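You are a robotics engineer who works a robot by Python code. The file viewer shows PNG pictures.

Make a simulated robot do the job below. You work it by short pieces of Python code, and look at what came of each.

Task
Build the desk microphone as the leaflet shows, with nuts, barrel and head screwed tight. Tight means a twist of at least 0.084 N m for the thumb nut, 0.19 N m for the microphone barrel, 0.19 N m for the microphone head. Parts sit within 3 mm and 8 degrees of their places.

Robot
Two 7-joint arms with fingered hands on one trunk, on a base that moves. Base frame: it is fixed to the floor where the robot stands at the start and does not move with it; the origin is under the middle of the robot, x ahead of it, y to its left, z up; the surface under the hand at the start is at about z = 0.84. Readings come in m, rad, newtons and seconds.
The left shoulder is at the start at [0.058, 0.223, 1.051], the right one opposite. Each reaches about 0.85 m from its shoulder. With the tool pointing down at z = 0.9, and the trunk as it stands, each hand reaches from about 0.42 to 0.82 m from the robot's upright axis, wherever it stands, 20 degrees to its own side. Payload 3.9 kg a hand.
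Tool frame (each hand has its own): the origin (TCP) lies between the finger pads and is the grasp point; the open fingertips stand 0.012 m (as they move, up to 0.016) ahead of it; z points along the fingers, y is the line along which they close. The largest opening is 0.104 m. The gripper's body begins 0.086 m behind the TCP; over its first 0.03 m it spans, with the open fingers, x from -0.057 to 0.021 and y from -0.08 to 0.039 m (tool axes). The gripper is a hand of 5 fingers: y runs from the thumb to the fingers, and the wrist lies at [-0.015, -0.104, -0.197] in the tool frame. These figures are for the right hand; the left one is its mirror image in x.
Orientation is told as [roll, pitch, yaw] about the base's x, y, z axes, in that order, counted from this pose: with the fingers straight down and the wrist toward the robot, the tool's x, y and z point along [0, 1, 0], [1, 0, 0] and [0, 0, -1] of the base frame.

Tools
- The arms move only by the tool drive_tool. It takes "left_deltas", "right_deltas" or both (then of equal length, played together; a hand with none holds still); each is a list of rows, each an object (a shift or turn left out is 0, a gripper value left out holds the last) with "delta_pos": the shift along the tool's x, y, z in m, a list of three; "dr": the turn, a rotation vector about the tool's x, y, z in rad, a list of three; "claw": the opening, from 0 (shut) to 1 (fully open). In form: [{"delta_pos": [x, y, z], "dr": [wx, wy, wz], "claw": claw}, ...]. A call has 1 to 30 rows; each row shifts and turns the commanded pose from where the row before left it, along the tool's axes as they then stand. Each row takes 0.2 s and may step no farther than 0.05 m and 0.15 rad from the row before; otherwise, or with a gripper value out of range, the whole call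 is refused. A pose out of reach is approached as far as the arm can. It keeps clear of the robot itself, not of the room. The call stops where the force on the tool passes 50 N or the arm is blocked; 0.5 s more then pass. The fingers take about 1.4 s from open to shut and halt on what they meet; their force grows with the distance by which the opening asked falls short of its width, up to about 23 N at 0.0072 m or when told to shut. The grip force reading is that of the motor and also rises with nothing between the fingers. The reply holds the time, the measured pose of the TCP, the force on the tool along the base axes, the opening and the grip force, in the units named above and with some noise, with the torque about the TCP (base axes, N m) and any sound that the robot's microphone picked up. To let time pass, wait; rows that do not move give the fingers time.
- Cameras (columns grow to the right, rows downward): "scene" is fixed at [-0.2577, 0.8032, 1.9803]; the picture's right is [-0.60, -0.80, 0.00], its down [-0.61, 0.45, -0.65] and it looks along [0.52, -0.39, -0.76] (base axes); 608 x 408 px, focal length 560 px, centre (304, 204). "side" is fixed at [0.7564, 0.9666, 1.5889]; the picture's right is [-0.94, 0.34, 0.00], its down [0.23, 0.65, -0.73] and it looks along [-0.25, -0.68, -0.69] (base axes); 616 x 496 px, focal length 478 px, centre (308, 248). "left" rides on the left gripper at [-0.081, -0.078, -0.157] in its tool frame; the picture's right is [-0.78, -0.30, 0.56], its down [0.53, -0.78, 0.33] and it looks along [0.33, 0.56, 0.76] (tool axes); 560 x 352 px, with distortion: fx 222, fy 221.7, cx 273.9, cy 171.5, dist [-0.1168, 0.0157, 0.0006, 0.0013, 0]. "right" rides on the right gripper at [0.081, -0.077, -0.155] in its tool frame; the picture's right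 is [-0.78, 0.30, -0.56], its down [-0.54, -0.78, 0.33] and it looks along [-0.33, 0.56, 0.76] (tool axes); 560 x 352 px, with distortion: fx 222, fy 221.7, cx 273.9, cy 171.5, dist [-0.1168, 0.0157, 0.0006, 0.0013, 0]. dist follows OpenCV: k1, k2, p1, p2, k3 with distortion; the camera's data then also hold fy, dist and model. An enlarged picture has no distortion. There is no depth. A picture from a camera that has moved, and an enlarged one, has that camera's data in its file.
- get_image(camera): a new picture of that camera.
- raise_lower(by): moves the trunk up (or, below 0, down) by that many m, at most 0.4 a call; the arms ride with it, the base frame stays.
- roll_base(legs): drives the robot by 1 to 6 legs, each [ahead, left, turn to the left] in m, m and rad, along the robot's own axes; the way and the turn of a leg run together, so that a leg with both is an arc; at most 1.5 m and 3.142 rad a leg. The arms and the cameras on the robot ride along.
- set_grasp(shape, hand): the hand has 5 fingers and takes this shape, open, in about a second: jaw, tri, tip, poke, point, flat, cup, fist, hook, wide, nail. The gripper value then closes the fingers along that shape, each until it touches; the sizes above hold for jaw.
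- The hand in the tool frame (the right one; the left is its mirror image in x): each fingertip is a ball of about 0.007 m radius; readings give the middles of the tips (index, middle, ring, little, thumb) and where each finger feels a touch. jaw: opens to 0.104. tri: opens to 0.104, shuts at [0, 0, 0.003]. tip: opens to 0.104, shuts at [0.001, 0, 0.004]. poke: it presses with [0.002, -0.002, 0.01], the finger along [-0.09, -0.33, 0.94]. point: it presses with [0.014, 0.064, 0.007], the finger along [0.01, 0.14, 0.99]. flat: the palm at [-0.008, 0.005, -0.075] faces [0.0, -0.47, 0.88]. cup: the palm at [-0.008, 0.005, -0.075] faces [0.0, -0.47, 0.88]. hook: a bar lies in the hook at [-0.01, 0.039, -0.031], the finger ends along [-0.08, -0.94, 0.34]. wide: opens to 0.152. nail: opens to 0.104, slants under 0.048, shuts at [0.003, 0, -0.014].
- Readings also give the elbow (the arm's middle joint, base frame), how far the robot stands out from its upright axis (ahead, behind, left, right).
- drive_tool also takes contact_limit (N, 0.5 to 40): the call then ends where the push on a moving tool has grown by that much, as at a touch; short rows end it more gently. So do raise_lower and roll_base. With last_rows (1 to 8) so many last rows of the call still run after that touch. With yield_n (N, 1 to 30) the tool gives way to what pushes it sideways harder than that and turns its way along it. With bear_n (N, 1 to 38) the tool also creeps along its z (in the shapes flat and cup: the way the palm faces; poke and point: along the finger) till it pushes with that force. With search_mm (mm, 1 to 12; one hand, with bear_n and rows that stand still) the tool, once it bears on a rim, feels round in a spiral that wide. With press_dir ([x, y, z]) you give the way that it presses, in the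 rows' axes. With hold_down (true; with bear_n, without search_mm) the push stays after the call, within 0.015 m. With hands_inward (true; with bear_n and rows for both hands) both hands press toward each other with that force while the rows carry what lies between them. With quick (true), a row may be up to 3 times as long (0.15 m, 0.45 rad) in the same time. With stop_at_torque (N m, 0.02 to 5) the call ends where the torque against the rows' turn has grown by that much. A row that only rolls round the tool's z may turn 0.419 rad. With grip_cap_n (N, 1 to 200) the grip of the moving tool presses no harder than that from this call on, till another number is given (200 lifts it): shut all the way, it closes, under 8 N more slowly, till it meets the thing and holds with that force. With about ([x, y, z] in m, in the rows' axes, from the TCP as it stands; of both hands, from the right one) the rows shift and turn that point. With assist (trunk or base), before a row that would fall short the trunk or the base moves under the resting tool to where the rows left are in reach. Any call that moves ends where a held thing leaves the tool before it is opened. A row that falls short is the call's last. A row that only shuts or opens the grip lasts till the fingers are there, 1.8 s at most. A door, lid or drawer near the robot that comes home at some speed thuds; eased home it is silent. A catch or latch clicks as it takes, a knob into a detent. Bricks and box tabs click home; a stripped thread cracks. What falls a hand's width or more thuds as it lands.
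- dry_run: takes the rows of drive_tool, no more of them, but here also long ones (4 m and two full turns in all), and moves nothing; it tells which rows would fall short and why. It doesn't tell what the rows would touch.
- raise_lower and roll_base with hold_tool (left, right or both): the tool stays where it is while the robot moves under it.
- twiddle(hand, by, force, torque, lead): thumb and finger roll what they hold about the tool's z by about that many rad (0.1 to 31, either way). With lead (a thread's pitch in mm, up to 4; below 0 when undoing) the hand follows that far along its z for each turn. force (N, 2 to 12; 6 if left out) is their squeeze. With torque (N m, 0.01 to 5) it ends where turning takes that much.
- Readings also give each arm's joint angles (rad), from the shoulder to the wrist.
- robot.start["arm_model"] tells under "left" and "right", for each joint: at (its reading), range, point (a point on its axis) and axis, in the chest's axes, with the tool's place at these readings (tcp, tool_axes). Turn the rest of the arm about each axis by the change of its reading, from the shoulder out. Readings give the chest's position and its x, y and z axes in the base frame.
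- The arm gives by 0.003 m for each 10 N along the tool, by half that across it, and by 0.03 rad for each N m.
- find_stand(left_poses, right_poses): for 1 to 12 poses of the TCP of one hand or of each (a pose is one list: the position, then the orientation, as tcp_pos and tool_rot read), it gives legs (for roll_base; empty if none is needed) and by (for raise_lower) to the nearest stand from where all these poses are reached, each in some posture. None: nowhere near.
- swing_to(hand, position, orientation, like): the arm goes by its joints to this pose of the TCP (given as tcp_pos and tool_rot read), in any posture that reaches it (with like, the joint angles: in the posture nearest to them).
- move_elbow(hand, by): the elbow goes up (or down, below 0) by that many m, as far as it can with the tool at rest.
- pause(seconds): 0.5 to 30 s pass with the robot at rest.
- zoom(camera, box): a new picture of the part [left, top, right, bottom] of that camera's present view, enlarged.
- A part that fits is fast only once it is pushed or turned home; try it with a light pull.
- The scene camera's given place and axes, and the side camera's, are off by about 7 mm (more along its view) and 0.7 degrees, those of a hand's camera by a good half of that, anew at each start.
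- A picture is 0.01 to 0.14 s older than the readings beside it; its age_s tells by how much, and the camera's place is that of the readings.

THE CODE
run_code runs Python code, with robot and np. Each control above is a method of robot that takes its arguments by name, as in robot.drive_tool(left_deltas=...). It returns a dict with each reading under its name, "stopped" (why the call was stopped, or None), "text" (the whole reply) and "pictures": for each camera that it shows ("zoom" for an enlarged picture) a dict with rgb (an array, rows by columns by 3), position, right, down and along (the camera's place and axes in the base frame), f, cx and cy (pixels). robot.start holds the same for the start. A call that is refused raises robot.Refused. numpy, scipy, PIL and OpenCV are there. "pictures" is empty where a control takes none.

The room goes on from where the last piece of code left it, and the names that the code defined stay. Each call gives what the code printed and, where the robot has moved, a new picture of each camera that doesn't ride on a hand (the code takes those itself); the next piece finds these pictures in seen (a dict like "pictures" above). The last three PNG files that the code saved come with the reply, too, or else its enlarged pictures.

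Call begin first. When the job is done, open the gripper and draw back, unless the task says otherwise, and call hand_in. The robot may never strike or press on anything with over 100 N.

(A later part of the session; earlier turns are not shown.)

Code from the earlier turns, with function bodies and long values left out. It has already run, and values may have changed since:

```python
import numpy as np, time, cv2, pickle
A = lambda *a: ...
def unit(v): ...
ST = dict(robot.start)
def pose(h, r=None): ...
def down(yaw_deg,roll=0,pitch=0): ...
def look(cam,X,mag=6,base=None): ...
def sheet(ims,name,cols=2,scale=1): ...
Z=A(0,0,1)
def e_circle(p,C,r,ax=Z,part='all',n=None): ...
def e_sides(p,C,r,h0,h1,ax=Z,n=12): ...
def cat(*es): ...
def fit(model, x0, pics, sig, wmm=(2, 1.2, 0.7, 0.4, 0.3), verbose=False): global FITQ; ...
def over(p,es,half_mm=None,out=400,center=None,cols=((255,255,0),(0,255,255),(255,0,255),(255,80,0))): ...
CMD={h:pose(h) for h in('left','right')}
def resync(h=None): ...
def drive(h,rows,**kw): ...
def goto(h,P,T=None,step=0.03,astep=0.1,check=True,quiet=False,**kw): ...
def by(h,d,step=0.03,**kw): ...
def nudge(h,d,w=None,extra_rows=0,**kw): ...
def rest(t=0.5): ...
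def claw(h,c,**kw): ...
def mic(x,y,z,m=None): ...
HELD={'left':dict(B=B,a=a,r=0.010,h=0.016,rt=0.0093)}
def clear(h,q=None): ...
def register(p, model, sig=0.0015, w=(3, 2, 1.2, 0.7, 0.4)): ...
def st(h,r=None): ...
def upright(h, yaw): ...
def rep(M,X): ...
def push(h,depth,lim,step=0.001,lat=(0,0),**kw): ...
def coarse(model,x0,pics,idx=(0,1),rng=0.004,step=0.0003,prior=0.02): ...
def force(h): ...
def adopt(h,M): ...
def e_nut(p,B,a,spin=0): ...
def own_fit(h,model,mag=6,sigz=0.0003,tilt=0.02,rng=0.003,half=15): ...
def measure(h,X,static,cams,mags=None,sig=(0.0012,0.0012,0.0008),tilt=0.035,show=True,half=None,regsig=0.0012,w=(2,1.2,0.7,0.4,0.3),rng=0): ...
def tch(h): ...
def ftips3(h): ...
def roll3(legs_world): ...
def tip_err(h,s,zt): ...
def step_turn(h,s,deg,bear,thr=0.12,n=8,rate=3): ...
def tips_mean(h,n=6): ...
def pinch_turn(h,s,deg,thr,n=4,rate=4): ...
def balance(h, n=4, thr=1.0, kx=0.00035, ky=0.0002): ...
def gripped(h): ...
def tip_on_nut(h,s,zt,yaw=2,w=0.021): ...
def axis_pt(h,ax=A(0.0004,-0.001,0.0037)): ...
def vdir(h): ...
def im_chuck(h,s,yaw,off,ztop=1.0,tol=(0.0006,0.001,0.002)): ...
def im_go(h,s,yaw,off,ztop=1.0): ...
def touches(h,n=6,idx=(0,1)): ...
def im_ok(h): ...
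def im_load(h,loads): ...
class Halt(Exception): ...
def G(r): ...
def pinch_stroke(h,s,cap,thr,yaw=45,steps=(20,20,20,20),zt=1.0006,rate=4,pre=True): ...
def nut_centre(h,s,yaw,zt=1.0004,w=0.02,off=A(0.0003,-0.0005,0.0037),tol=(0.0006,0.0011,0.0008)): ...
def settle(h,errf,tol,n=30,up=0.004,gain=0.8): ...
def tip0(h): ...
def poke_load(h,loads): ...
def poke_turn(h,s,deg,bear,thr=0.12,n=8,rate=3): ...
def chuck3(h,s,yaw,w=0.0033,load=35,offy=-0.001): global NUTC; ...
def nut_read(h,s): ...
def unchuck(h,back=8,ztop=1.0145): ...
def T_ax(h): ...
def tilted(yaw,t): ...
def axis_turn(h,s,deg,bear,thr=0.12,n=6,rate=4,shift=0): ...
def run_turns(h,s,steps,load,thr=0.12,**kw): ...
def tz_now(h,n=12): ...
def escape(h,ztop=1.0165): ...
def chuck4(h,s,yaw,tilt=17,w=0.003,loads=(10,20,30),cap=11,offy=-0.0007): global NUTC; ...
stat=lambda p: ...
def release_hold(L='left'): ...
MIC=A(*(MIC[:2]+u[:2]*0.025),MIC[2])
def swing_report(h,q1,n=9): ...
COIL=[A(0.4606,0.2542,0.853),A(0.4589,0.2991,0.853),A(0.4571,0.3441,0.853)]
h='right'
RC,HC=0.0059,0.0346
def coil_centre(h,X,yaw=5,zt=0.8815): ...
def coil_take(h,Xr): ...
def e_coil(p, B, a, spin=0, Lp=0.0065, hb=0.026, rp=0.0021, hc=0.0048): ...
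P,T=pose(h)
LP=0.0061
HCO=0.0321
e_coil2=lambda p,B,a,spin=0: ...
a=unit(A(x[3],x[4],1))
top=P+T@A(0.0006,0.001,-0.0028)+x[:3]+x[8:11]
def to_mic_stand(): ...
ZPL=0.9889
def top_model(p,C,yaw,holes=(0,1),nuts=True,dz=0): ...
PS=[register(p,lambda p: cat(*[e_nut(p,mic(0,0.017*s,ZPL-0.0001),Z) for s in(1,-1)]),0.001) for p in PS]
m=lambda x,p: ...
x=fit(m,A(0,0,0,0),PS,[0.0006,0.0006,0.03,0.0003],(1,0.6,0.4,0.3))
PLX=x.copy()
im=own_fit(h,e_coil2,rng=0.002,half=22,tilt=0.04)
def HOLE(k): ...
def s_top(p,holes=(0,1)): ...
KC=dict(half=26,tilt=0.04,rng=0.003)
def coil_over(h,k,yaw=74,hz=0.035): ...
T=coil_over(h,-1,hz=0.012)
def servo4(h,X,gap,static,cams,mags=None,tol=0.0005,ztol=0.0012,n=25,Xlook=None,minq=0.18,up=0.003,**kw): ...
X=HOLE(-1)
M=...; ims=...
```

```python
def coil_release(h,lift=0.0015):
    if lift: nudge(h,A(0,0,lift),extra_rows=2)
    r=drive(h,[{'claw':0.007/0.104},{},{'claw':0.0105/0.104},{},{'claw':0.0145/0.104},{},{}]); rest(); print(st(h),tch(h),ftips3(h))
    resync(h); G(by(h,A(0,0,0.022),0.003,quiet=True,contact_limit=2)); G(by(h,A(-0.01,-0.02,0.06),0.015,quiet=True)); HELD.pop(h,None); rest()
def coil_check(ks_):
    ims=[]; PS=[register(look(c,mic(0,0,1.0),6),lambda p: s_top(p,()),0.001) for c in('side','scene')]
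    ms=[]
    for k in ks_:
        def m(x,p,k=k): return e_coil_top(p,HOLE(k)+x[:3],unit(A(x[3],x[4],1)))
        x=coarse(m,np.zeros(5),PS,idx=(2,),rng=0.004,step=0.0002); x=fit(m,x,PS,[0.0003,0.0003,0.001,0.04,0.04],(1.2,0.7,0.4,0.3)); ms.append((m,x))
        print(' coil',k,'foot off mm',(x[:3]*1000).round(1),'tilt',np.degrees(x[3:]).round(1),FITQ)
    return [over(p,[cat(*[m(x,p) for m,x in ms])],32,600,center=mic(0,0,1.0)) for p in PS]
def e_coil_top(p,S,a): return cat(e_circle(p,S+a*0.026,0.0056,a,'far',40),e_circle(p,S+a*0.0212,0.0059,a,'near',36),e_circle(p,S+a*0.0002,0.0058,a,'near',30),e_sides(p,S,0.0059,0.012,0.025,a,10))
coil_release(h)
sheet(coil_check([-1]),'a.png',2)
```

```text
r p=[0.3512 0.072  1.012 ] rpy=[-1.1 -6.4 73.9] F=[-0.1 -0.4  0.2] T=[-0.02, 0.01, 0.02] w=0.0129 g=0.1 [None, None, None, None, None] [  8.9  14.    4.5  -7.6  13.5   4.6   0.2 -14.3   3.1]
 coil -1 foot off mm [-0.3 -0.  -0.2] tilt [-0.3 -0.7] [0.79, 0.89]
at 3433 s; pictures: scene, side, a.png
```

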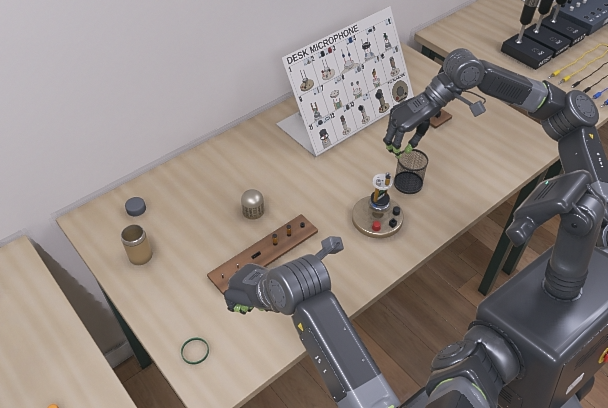

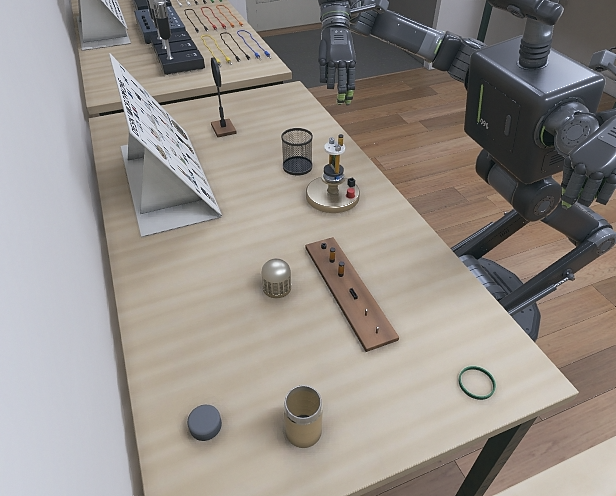

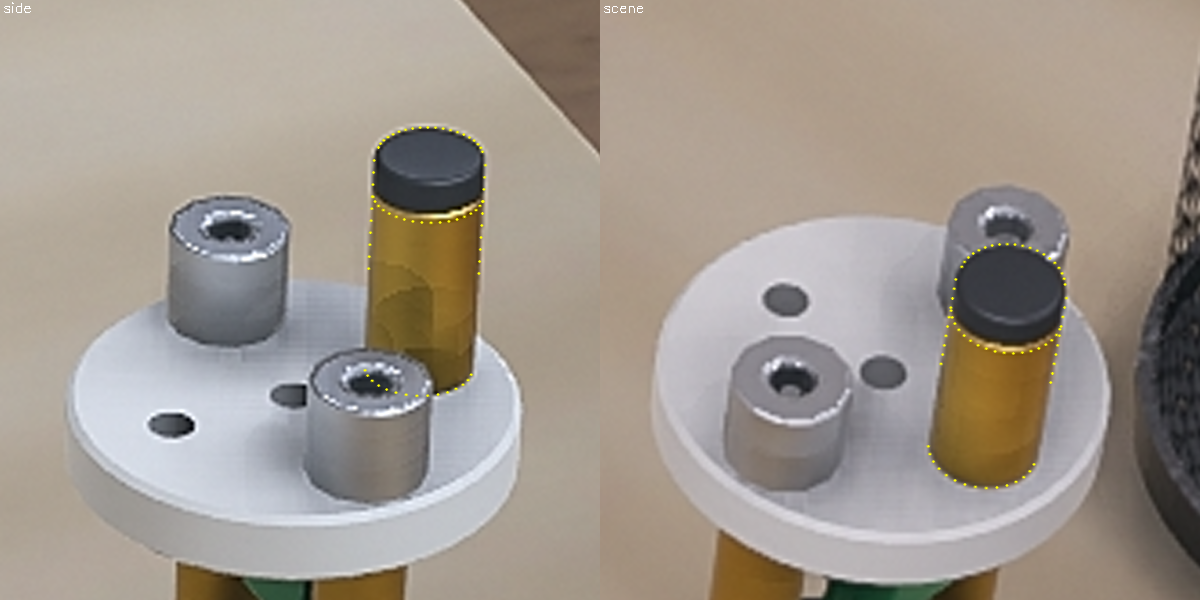

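```python
def to_rack():
    Xb,Yb,Hb=ST['robot x, y, heading']; G(goto(h,A(Xb+0.47,Yb-0.10,1.115),down(15),step=0.02,astep=0.08,quiet=True))
    roll3([(Xb,0.48,None),(-0.12,0.48,0.0)])
def coil_take(h,Xr):
    P,Tm=pose(h); C0=Tm.T@(Xr+Z*(HC-HCO)-P); C0[1]=0.0
    claw(h,0,grip_cap_n=3); rest(); print(st(h),tch(h),ftips3(h))
    if sum(t is not None for t in tch(h))<2: raise Halt('no grip')
    G(by(h,A(0,0,0.012),0.002,quiet=True,contact_limit=2.5)); G(by(h,A(0,0,0.014),0.004,quiet=True)); rest()
    P,T=pose(h); top0=P+T@(C0+A(0,0.001,-HCO)); Xh=top0-Z*0.016; PS=[look(c,Xh,6) for c in('side','scene','right')]
    def m(x,p):
        a=unit(A(x[3],x[4],1)); return e_coil2(p,top0+x[:3]+(x[5:8] if p['cam']=='right' else 0)-a*HCO,a)
    best=None
    for t in (0,0.06,0.11):
        x=np.zeros(8); x[3]=t; x=coarse(m,x,PS[:2],idx=(0,1,2),rng=0.003,step=0.0004); x[5:8]=-x[:3]*0.5
        x=fit(m,x,PS,[0.001]*3+[0.05,0.05]+[0.0015]*3,(2,1.5,1,0.7,0.4,0.3))
        if best is None or sum(FITQ)>sum(best[0]): best=(list(FITQ),x)
    q,x=best; a=unit(A(x[3],x[4],1)); HELD[h]=dict(B=T.T@(top0+x[:3]+x[5:8]-a*HCO-P),a=T.T@a,r=RC,h=HCO,model=e_coil2)
    print(' held',(HELD[h]['B']*1000).round(1),np.degrees(HELD[h]['a'][:2]).round(1),q,tch(h)); return [over(p,m(x,p),24,480,center=Xh) for p in PS]
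to_rack()
Xr,im=coil_centre(h,COIL[1],zt=0.8828)
ims=coil_take(h,Xr); sheet(ims,'a.png',3)
```

```text
base [-0.1178, 0.4856, -0.009] None 
 seen [0.4588 0.3009 0.853 ] 0.64 mic 91mm
 settled 8 [[-1.0, -0.1, -0.2], [0.3, 0.0, 2.0], [-0.4, 0.4, -0.7]]
r p=[0.4587 0.2984 0.8858] rpy=[-0.1 -0.1  5.1] F=[-0.5 -0.3 -0.1] T=[-0.01, 0.0, -0.02] w=0.022 g=0.1 0.63 [0.4594 0.2983 0.853 ]
r p=[0.4587 0.2986 0.886 ] rpy=[-0.1 -0.1  5.1] F=[-0.1  0.1  0.5] T=[-0.01, 0.01, 0.02] w=0.0041 g=2.7 [[4.9, 4.0, 3.6], [-4.4, 4.7, 2.7], None, None, [0.7, -5.6, 3.8]] [  9.5   8.7   5.   -9.1   7.6   3.1  -0.9 -12.3   2.9]
 held [ 2.  -0.2 30. ] [-2.7  4.3] [0.54, 0.42, 0.39] [[4.7, 4.4, 4.4], [-4.5, 3.8, 2.4], None, None, [0.4, -6.5, 2.5]]
at 3465 s; pictures: scene, side, a.png
```

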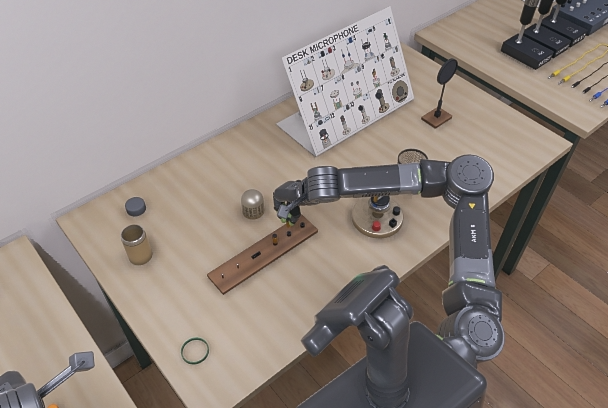

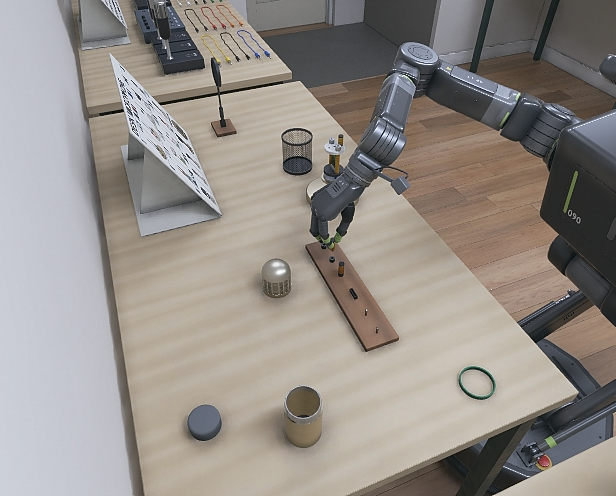

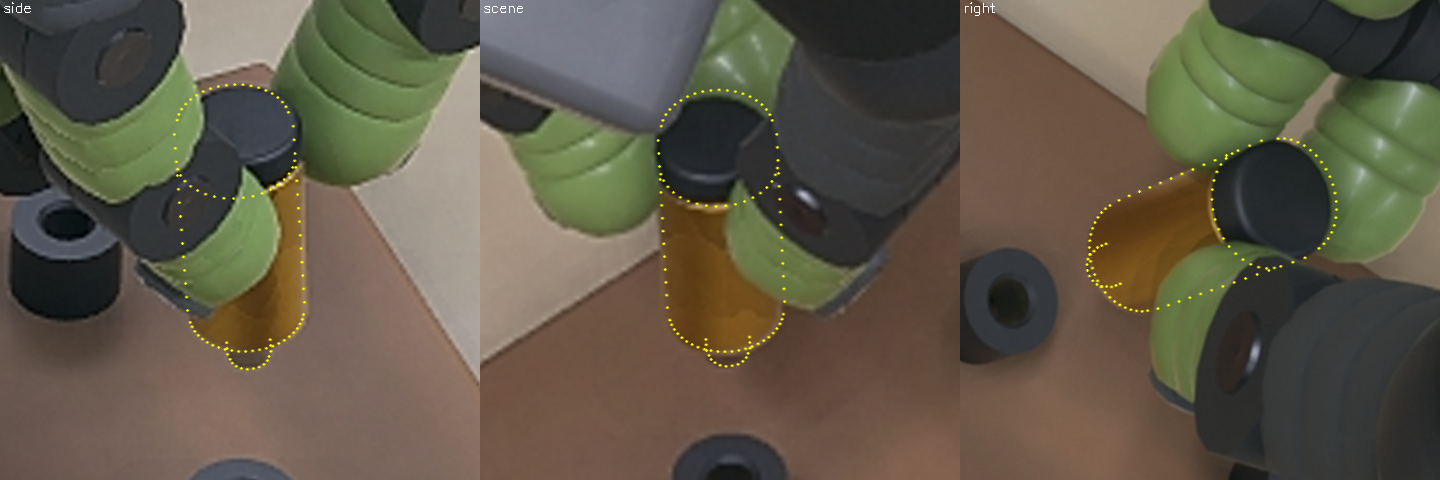

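```python
PLACED=[-1]
def s_top2(p):
    hs=[k for k in (0,1) if k not in PLACED and k!=TARGET]
    return cat(s_top(p,tuple(hs)),*[e_coil_top(p,HOLE(k)+A(-0.0002,0,-0.0002),Z) for k in PLACED if p['cam']!='right'])
def coil_place(k):
    global TARGET; TARGET=k; X=HOLE(k)
    T=coil_over(h,k,hz=0.034)
    G(goto(h,X+Z*0.025-T@HELD[h]['B'],T,step=0.003,quiet=True,contact_limit=1.2))
    M=servo4(h,X,0.024,s_top2,('side','scene','right'),{'right':4},Xlook=X+Z*0.018,tol=0.0007,ztol=0.0025,minq=0.15,**dict(KC,half=34))
    if not M['ok']: sheet(M['ims'],'a.png',3,1.3); raise Halt('upper servo')
    adopt(h,M); print(' tilt now',np.degrees(M['a'][:2]).round(1)); ims=M['ims']
    s=push(h,M['B'][2]-X[2]-0.003,1.2,step=0.002)
    if s: rest(); sheet(ims+measure(h,X+Z*0.01,s_top2,('side','scene','right'),{'right':4},**KC)['ims'],'a.png',3,1.3); raise Halt('touch on the way down')
    M=servo4(h,X,0.0024,s_top2,('side','scene','right'),{'right':4},Xlook=X+Z*0.008,minq=0.15,**KC)
    sheet(ims+M['ims'],'a.png',3,1.3); return M
to_mic_stand()
M=coil_place(0)
```

```text
base [-0.1716, 0.0966, 0.006] None 
r p=[0.306  0.0012 1.1158] rpy=[ 0.  -0.1 30.9] F=[-0.2 -0.1 -0.2] T=[0.01, 0.0, -0.01] w=0.0042 g=2.9 [[5.3, 3.8, 4.0], [-4.2, 3.5, 2.7], None, None, [0.1, -5.5, 3.1]]
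 own: B [-0.18  0.27 29.98] [-3.2  4.3] [0.38]
r p=[0.3655 0.0751 1.0523] rpy=[-3.1 -4.4 74.1] F=[ 0.3 -0.4  0.3] T=[0.0, -0.02, 0.02] w=0.0042 g=3.4 mic 179mm
 servo True 4 [[-1.0, -1.6, 0.7], [-0.0, -1.0, -0.1], [-0.0, -1.0, -0.1], [-0.0, 0.2, 0.7]]
 off mm [-0.05  0.25 24.68] tilt [-1.5 -0.7] q [0.52, 0.52, 0.36] regq [0.62, 0.63, 0.53] reg [[0.8, 1.4, 1.2], [-0.8, 0.7, 1.0], [-0.5, -1.0, 2.1]]
 tilt now [-1.5 -0.7]
r p=[0.3655 0.0774 1.021 ] rpy=[-3.4 -4.1 74.1] F=[-0.2 -0.  -0.1] T=[-0.02, 0.01, 0.0] w=0.0042 g=3.2 | None 
 servo True 7 [[-0.7, 0.0, 0.5], [-0.4, 0.7, -0.6], [0.7, 1.3, 0.4], [0.5, 0.8, 0.2], [0.2, 0.1, 0.1]]
 off mm [0.21 0.15 2.49] tilt [-0.8 -0.1] q [0.45, 0.36, 0.27] regq [0.34, 0.45, 0.38] reg [[0.6, 1.0, 0.7], [-0.6, 0.5, 0.8], [0.2, 0.8, 0.7]]
at 3496 s; pictures: scene, side, a.png
```

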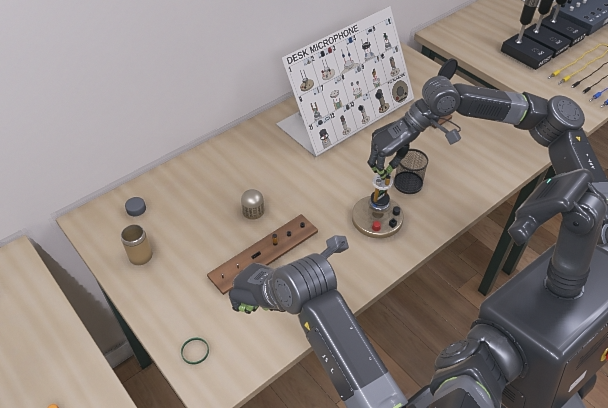

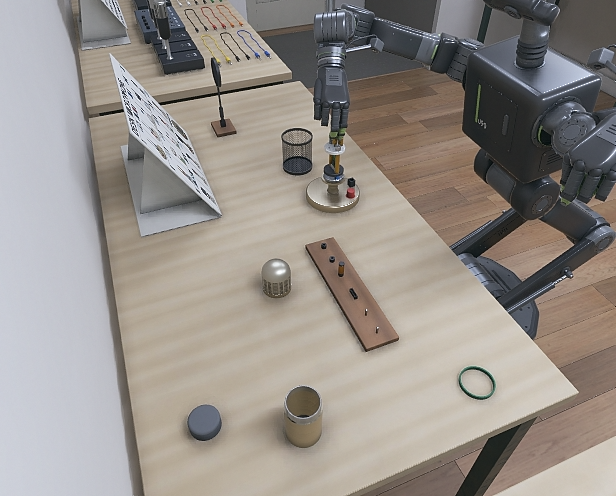

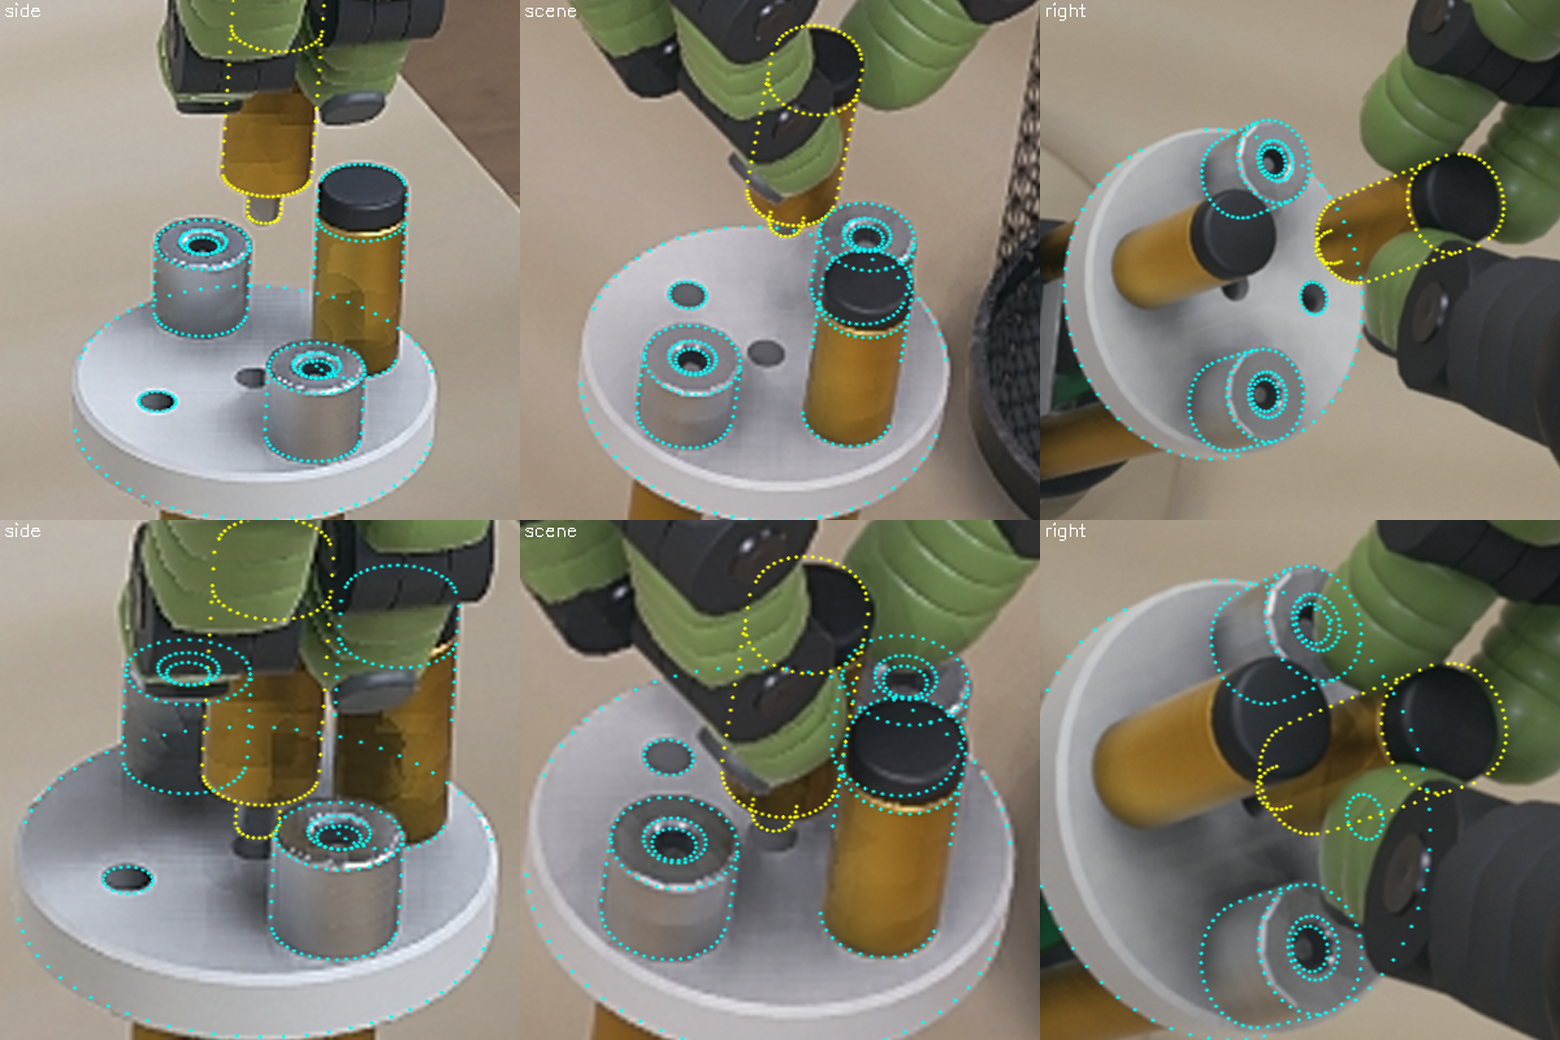

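```python
def coil_push(M,k):
    X=HOLE(k); z0=pose(h)[0][2]; zb0=M['B'][2]
    s=push(h,zb0-X[2]+0.0042,1.0,step=0.0007); d=(X[2]-zb0+(z0-pose(h)[0][2])); print('pin tip below plate top mm',(d*1000).round(1),tch(h))
    M=measure(h,X+Z*0.008,s_top2,('side','scene','right'),{'right':4},**KC); rep(M,X); return d,M
d,M=coil_push(M,0); sheet(M['ims'],'a.png',3,1.3)
```

```text
r p=[0.3675 0.076  1.0133] rpy=[-3.4 -4.1 74.2] F=[ 0.1  0.1 -0.2] T=[-0.03, 0.0, -0.03] w=0.0043 g=2.8 | None 
pin tip below plate top mm 4.7 [[4.4, 4.2, 3.9], [-4.0, 4.2, 3.0], None, None, [0.6, -6.0, 2.4]]
 off mm [ 0.96 -0.07 -5.19] tilt [-2.  -0.2] q [0.34, 0.21, 0.2] regq [0.34, 0.33, 0.26] reg [[0.4, 0.8, 0.6], [-0.6, 0.5, 0.7], [0.2, 0.7, 0.7]]
at 3499 s; pictures: scene, side, a.png
```

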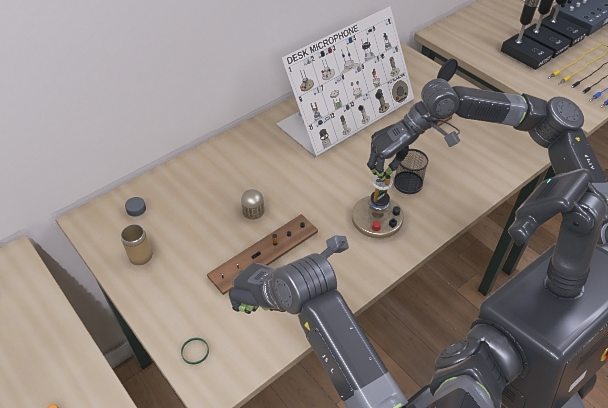

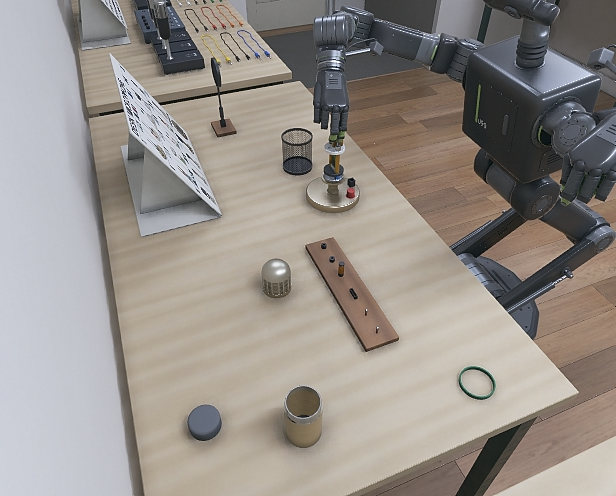

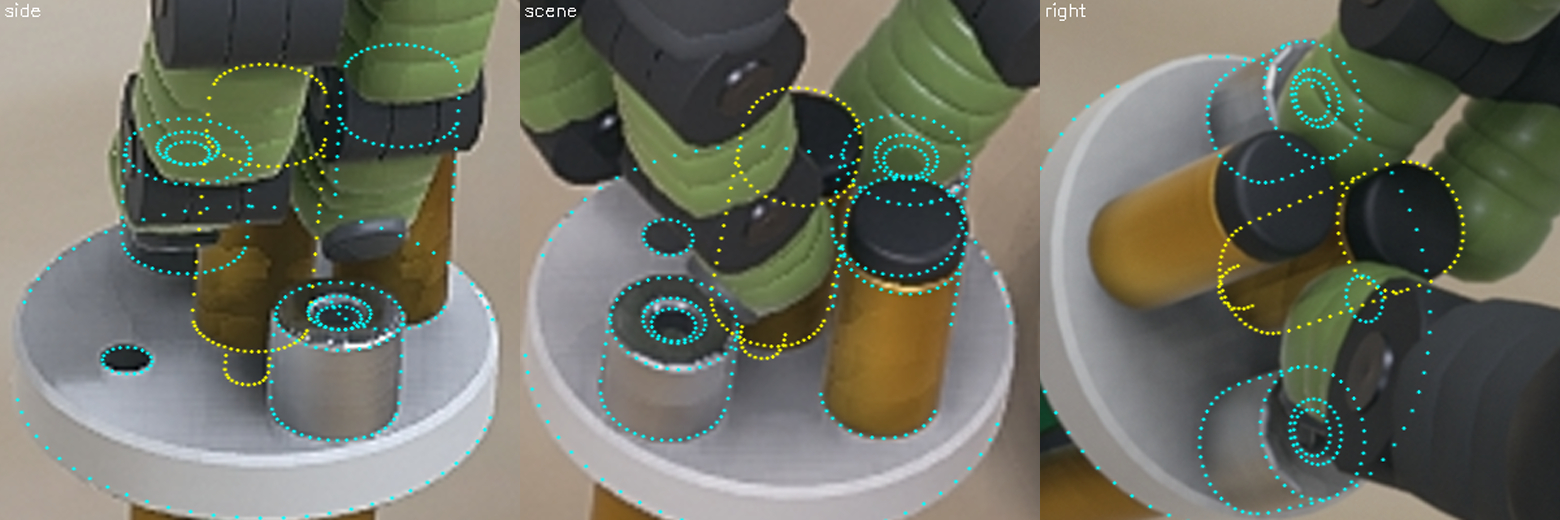

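```python
coil_release(h,lift=0); PLACED=[-1,0]
ims0=coil_check([-1,0])
to_rack()
Xr,im=coil_centre(h,COIL[2],zt=0.8828)
ims=coil_take(h,Xr); sheet(ims0+ims[:1],'a.png',3)
```

```text
r p=[0.3678 0.0762 1.0133] rpy=[-3.4 -4.1 74.2] F=[0.  0.1 0.3] T=[0.03, 0.0, -0.06] w=0.0139 g=0.0 [None, None, None, None, None] [  8.8  14.6   3.8  -9.1  14.3   4.   -0.4 -14.9   2.6]
 coil -1 foot off mm [-0.2  0.1 -0.2] tilt [-0.1 -0.6] [0.85, 0.84]
 coil 0 foot off mm [ 0.1  0.1 -0.3] tilt [ 0.1 -0.4] [0.78, 0.79]
base [-0.1212, 0.4707, 0.005] None 
 seen [0.4564 0.3442 0.853 ] 0.73 mic 102mm
 settled 3 [[3.0, -2.0, 1.5], [-1.6, 0.0, -0.8], [-0.7, -0.3, 0.3]]
r p=[0.4571 0.3446 0.8868] rpy=[0.3 0.1 4.8] F=[ 0.  -0.  -0.4] T=[0.0, 0.0, 0.02] w=0.0232 g=0.1 0.63 [0.4571 0.3442 0.853 ]
r p=[0.4571 0.3444 0.8869] rpy=[0.3 0.1 4.8] F=[-0.  -0.4  0.2] T=[-0.01, 0.02, 0.0] w=0.0041 g=3.2 [[5.3, 5.1, 3.9], [-4.3, 4.8, 4.3], None, None, [-0.1, -3.5, 3.4]] [ 8.6  7.9  3.5 -9.5  9.1  3.5  0.7 -9.2  2.6]
 held [-0.6 -0.1 30.8] [-1.2  4.5] [0.53, 0.38, 0.32] [[4.5, 4.9, 3.7], [-3.4, 5.2, 3.9], None, None, [0.8, -5.7, 4.3]]
at 3530 s; pictures: scene, side, a.png
```

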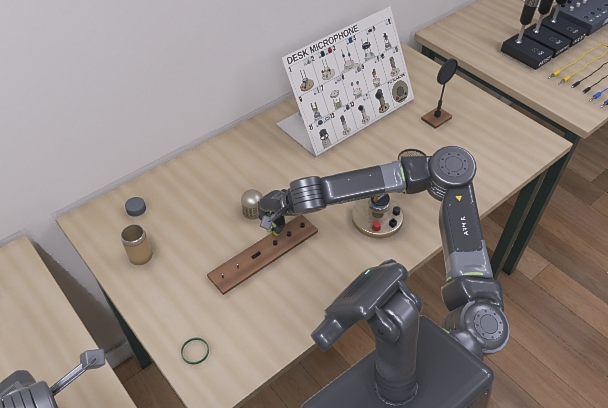

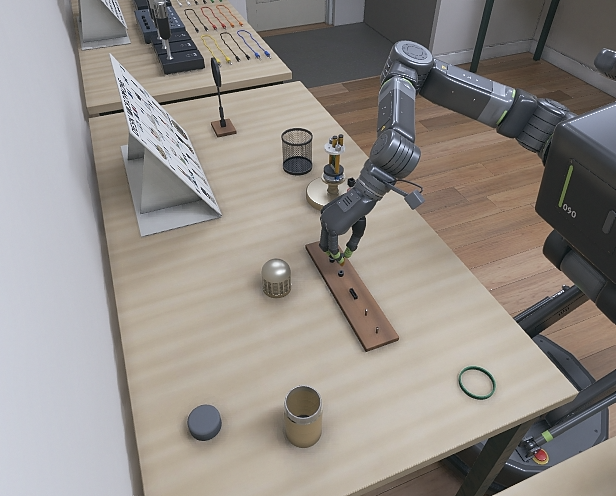

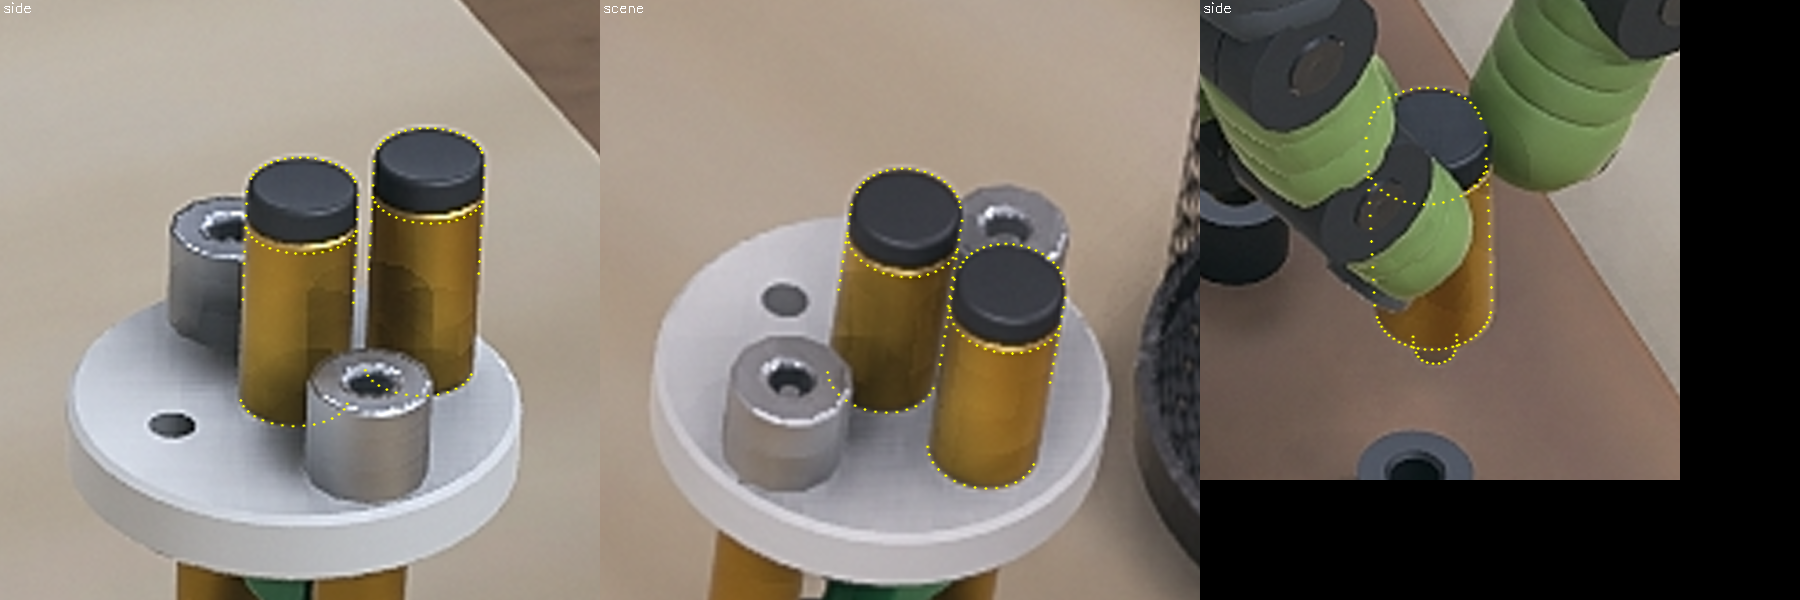

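```python
to_mic_stand()
M=coil_place(1)
if M['ok']:
    ims=M['ims']; d,M=coil_push(M,1); sheet(ims+M['ims'],'a.png',3,1.3)
```

```text
base [-0.1709, 0.0784, 0.006] None 
r p=[ 0.3011 -0.0191  1.1147] rpy=[-0.2 -0.1 30. ] F=[0.1 0.3 0.1] T=[0.04, -0.02, 0.01] w=0.0011 g=3.4 [[5.5, 5.0, 3.7], [-3.8, 5.3, 3.6], None, None, [-0.2, -4.8, 5.7]]
 own: B [ 1.14  0.51 30.75] [-2.4  2.5] [0.38]
r p=[0.3808 0.0744 1.0546] rpy=[-2.5 -2.6 74.4] F=[-0.2 -0.1 -0.1] T=[0.0, -0.02, -0.03] w=0.0012 g=2.7 mic 181mm
 servo True 3 [[1.1, 1.1, 0.7], [-0.8, -0.1, -0.6], [-0.4, 0.2, -0.8]]
 off mm [-0.38  0.18 23.2 ] tilt [-2.1 -2.4] q [0.49, 0.55, 0.37] regq [0.45, 0.62, 0.55] reg [[0.7, 1.0, 1.0], [-0.7, 0.6, 0.9], [-0.5, 1.0, 2.5]]
 tilt now [-2.1 -2.4]
r p=[0.3797 0.0742 1.0256] rpy=[-2.5 -2.6 74.4] F=[ 0.1 -0.2  0.2] T=[-0.02, -0.05, 0.0] w=0.0023 g=3.3 | None 
 servo True 17 [[-0.2, -1.1, 0.2], [-0.7, -1.1, -1.0], [-0.3, -0.9, -0.1], [-0.3, -0.8, -0.1], [0.4, 0.2, 0.3]]
 off mm [0.36 0.25 2.68] tilt [-2.1 -1.6] q [0.46, 0.42, 0.23] regq [0.37, 0.56, 0.47] reg [[0.6, 0.9, 1.0], [-0.6, 0.5, 0.8], [-0.2, 0.3, 1.0]]
r p=[0.3799 0.0753 1.0157] rpy=[-2.5 -2.6 74.4] F=[0.1 0.3 0.1] T=[-0.02, 0.04, -0.02] w=0.0011 g=3.0 | None 
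pin tip below plate top mm 4.4 [[4.2, 6.8, 4.5], [-3.8, 4.8, 3.7], None, None, [0.8, -3.5, 4.6]]
 off mm [ 0.1   0.62 -4.77] tilt [-1.  -2.4] q [0.34, 0.33, 0.19] regq [0.32, 0.48, 0.5] reg [[0.5, 0.7, 0.8], [-0.5, 0.3, 0.5], [-1.7, 0.2, 0.9]]
at 3573 s; pictures: scene, side, a.png
```

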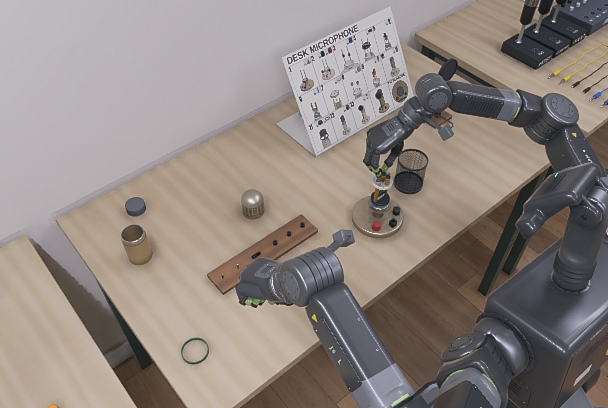

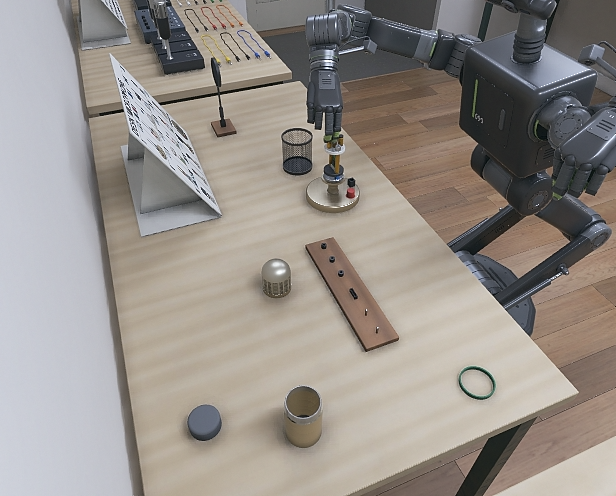

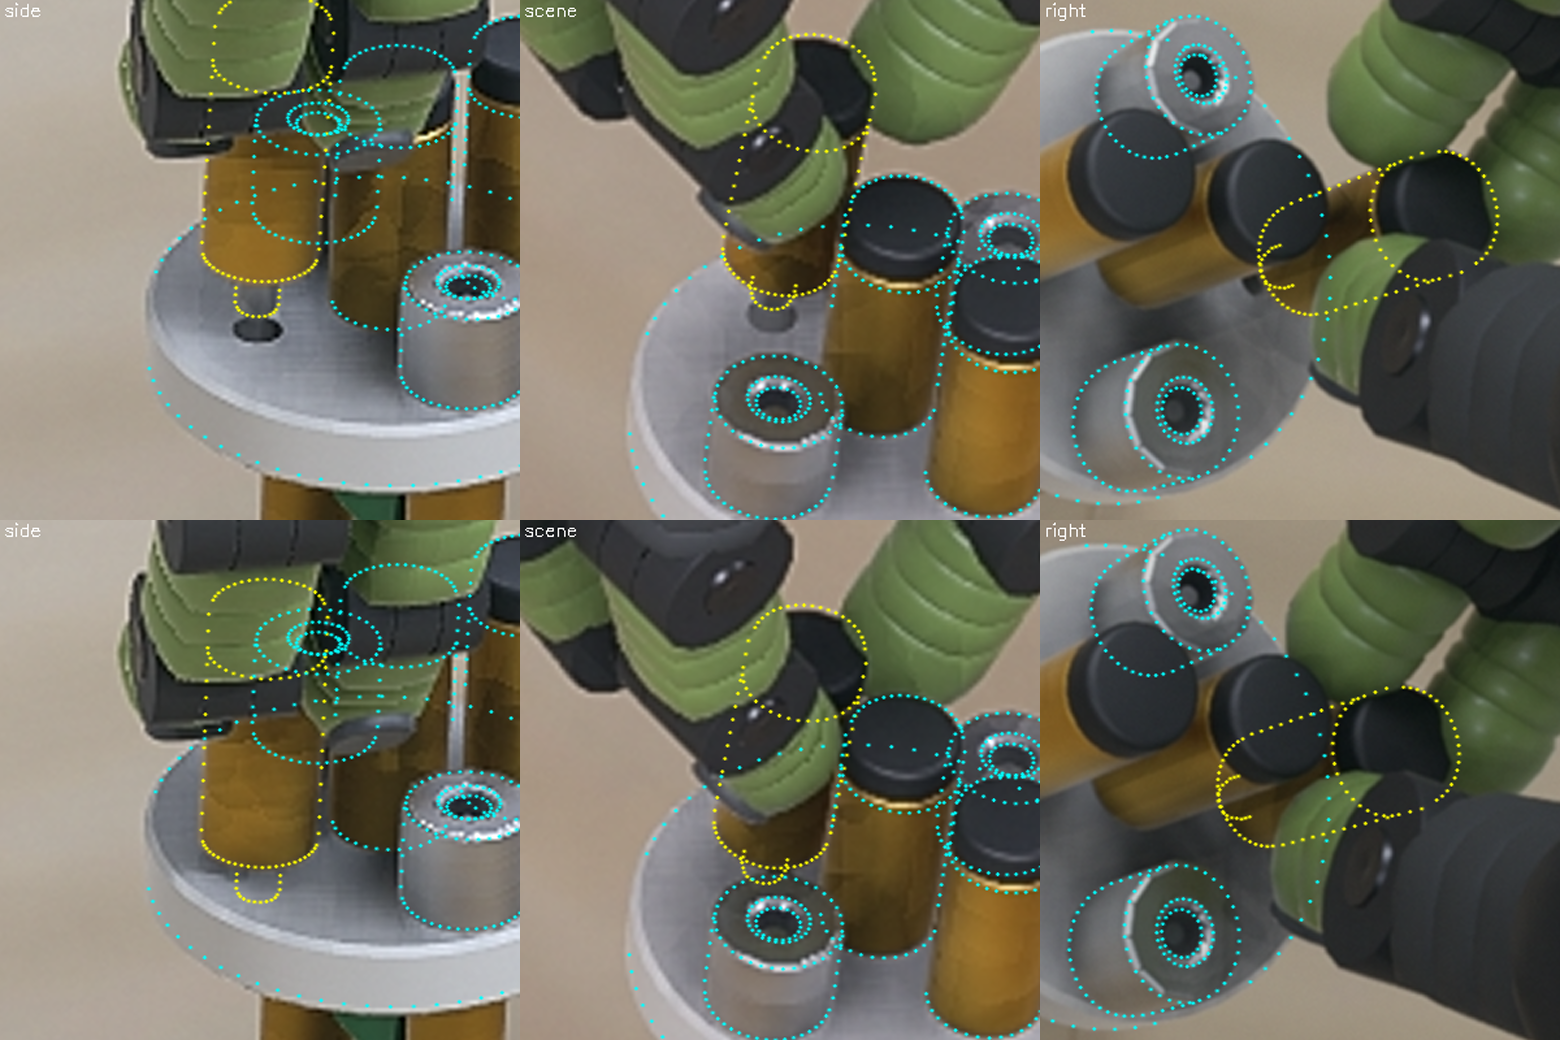

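```python
import inspect
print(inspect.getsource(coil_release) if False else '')
coil_release(h,lift=0); PLACED=[-1,0,1]; sheet(coil_check([-1,0,1]),'a.png',2)
```

```text

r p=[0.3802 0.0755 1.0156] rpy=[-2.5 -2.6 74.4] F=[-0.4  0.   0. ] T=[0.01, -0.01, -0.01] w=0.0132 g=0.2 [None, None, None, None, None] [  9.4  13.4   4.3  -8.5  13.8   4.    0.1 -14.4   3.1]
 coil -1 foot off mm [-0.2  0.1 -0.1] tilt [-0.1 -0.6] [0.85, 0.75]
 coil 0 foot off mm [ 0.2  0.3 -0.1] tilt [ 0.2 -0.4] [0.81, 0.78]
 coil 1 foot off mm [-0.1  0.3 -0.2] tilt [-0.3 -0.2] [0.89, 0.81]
at 3581 s; pictures: scene, side, a.png
```

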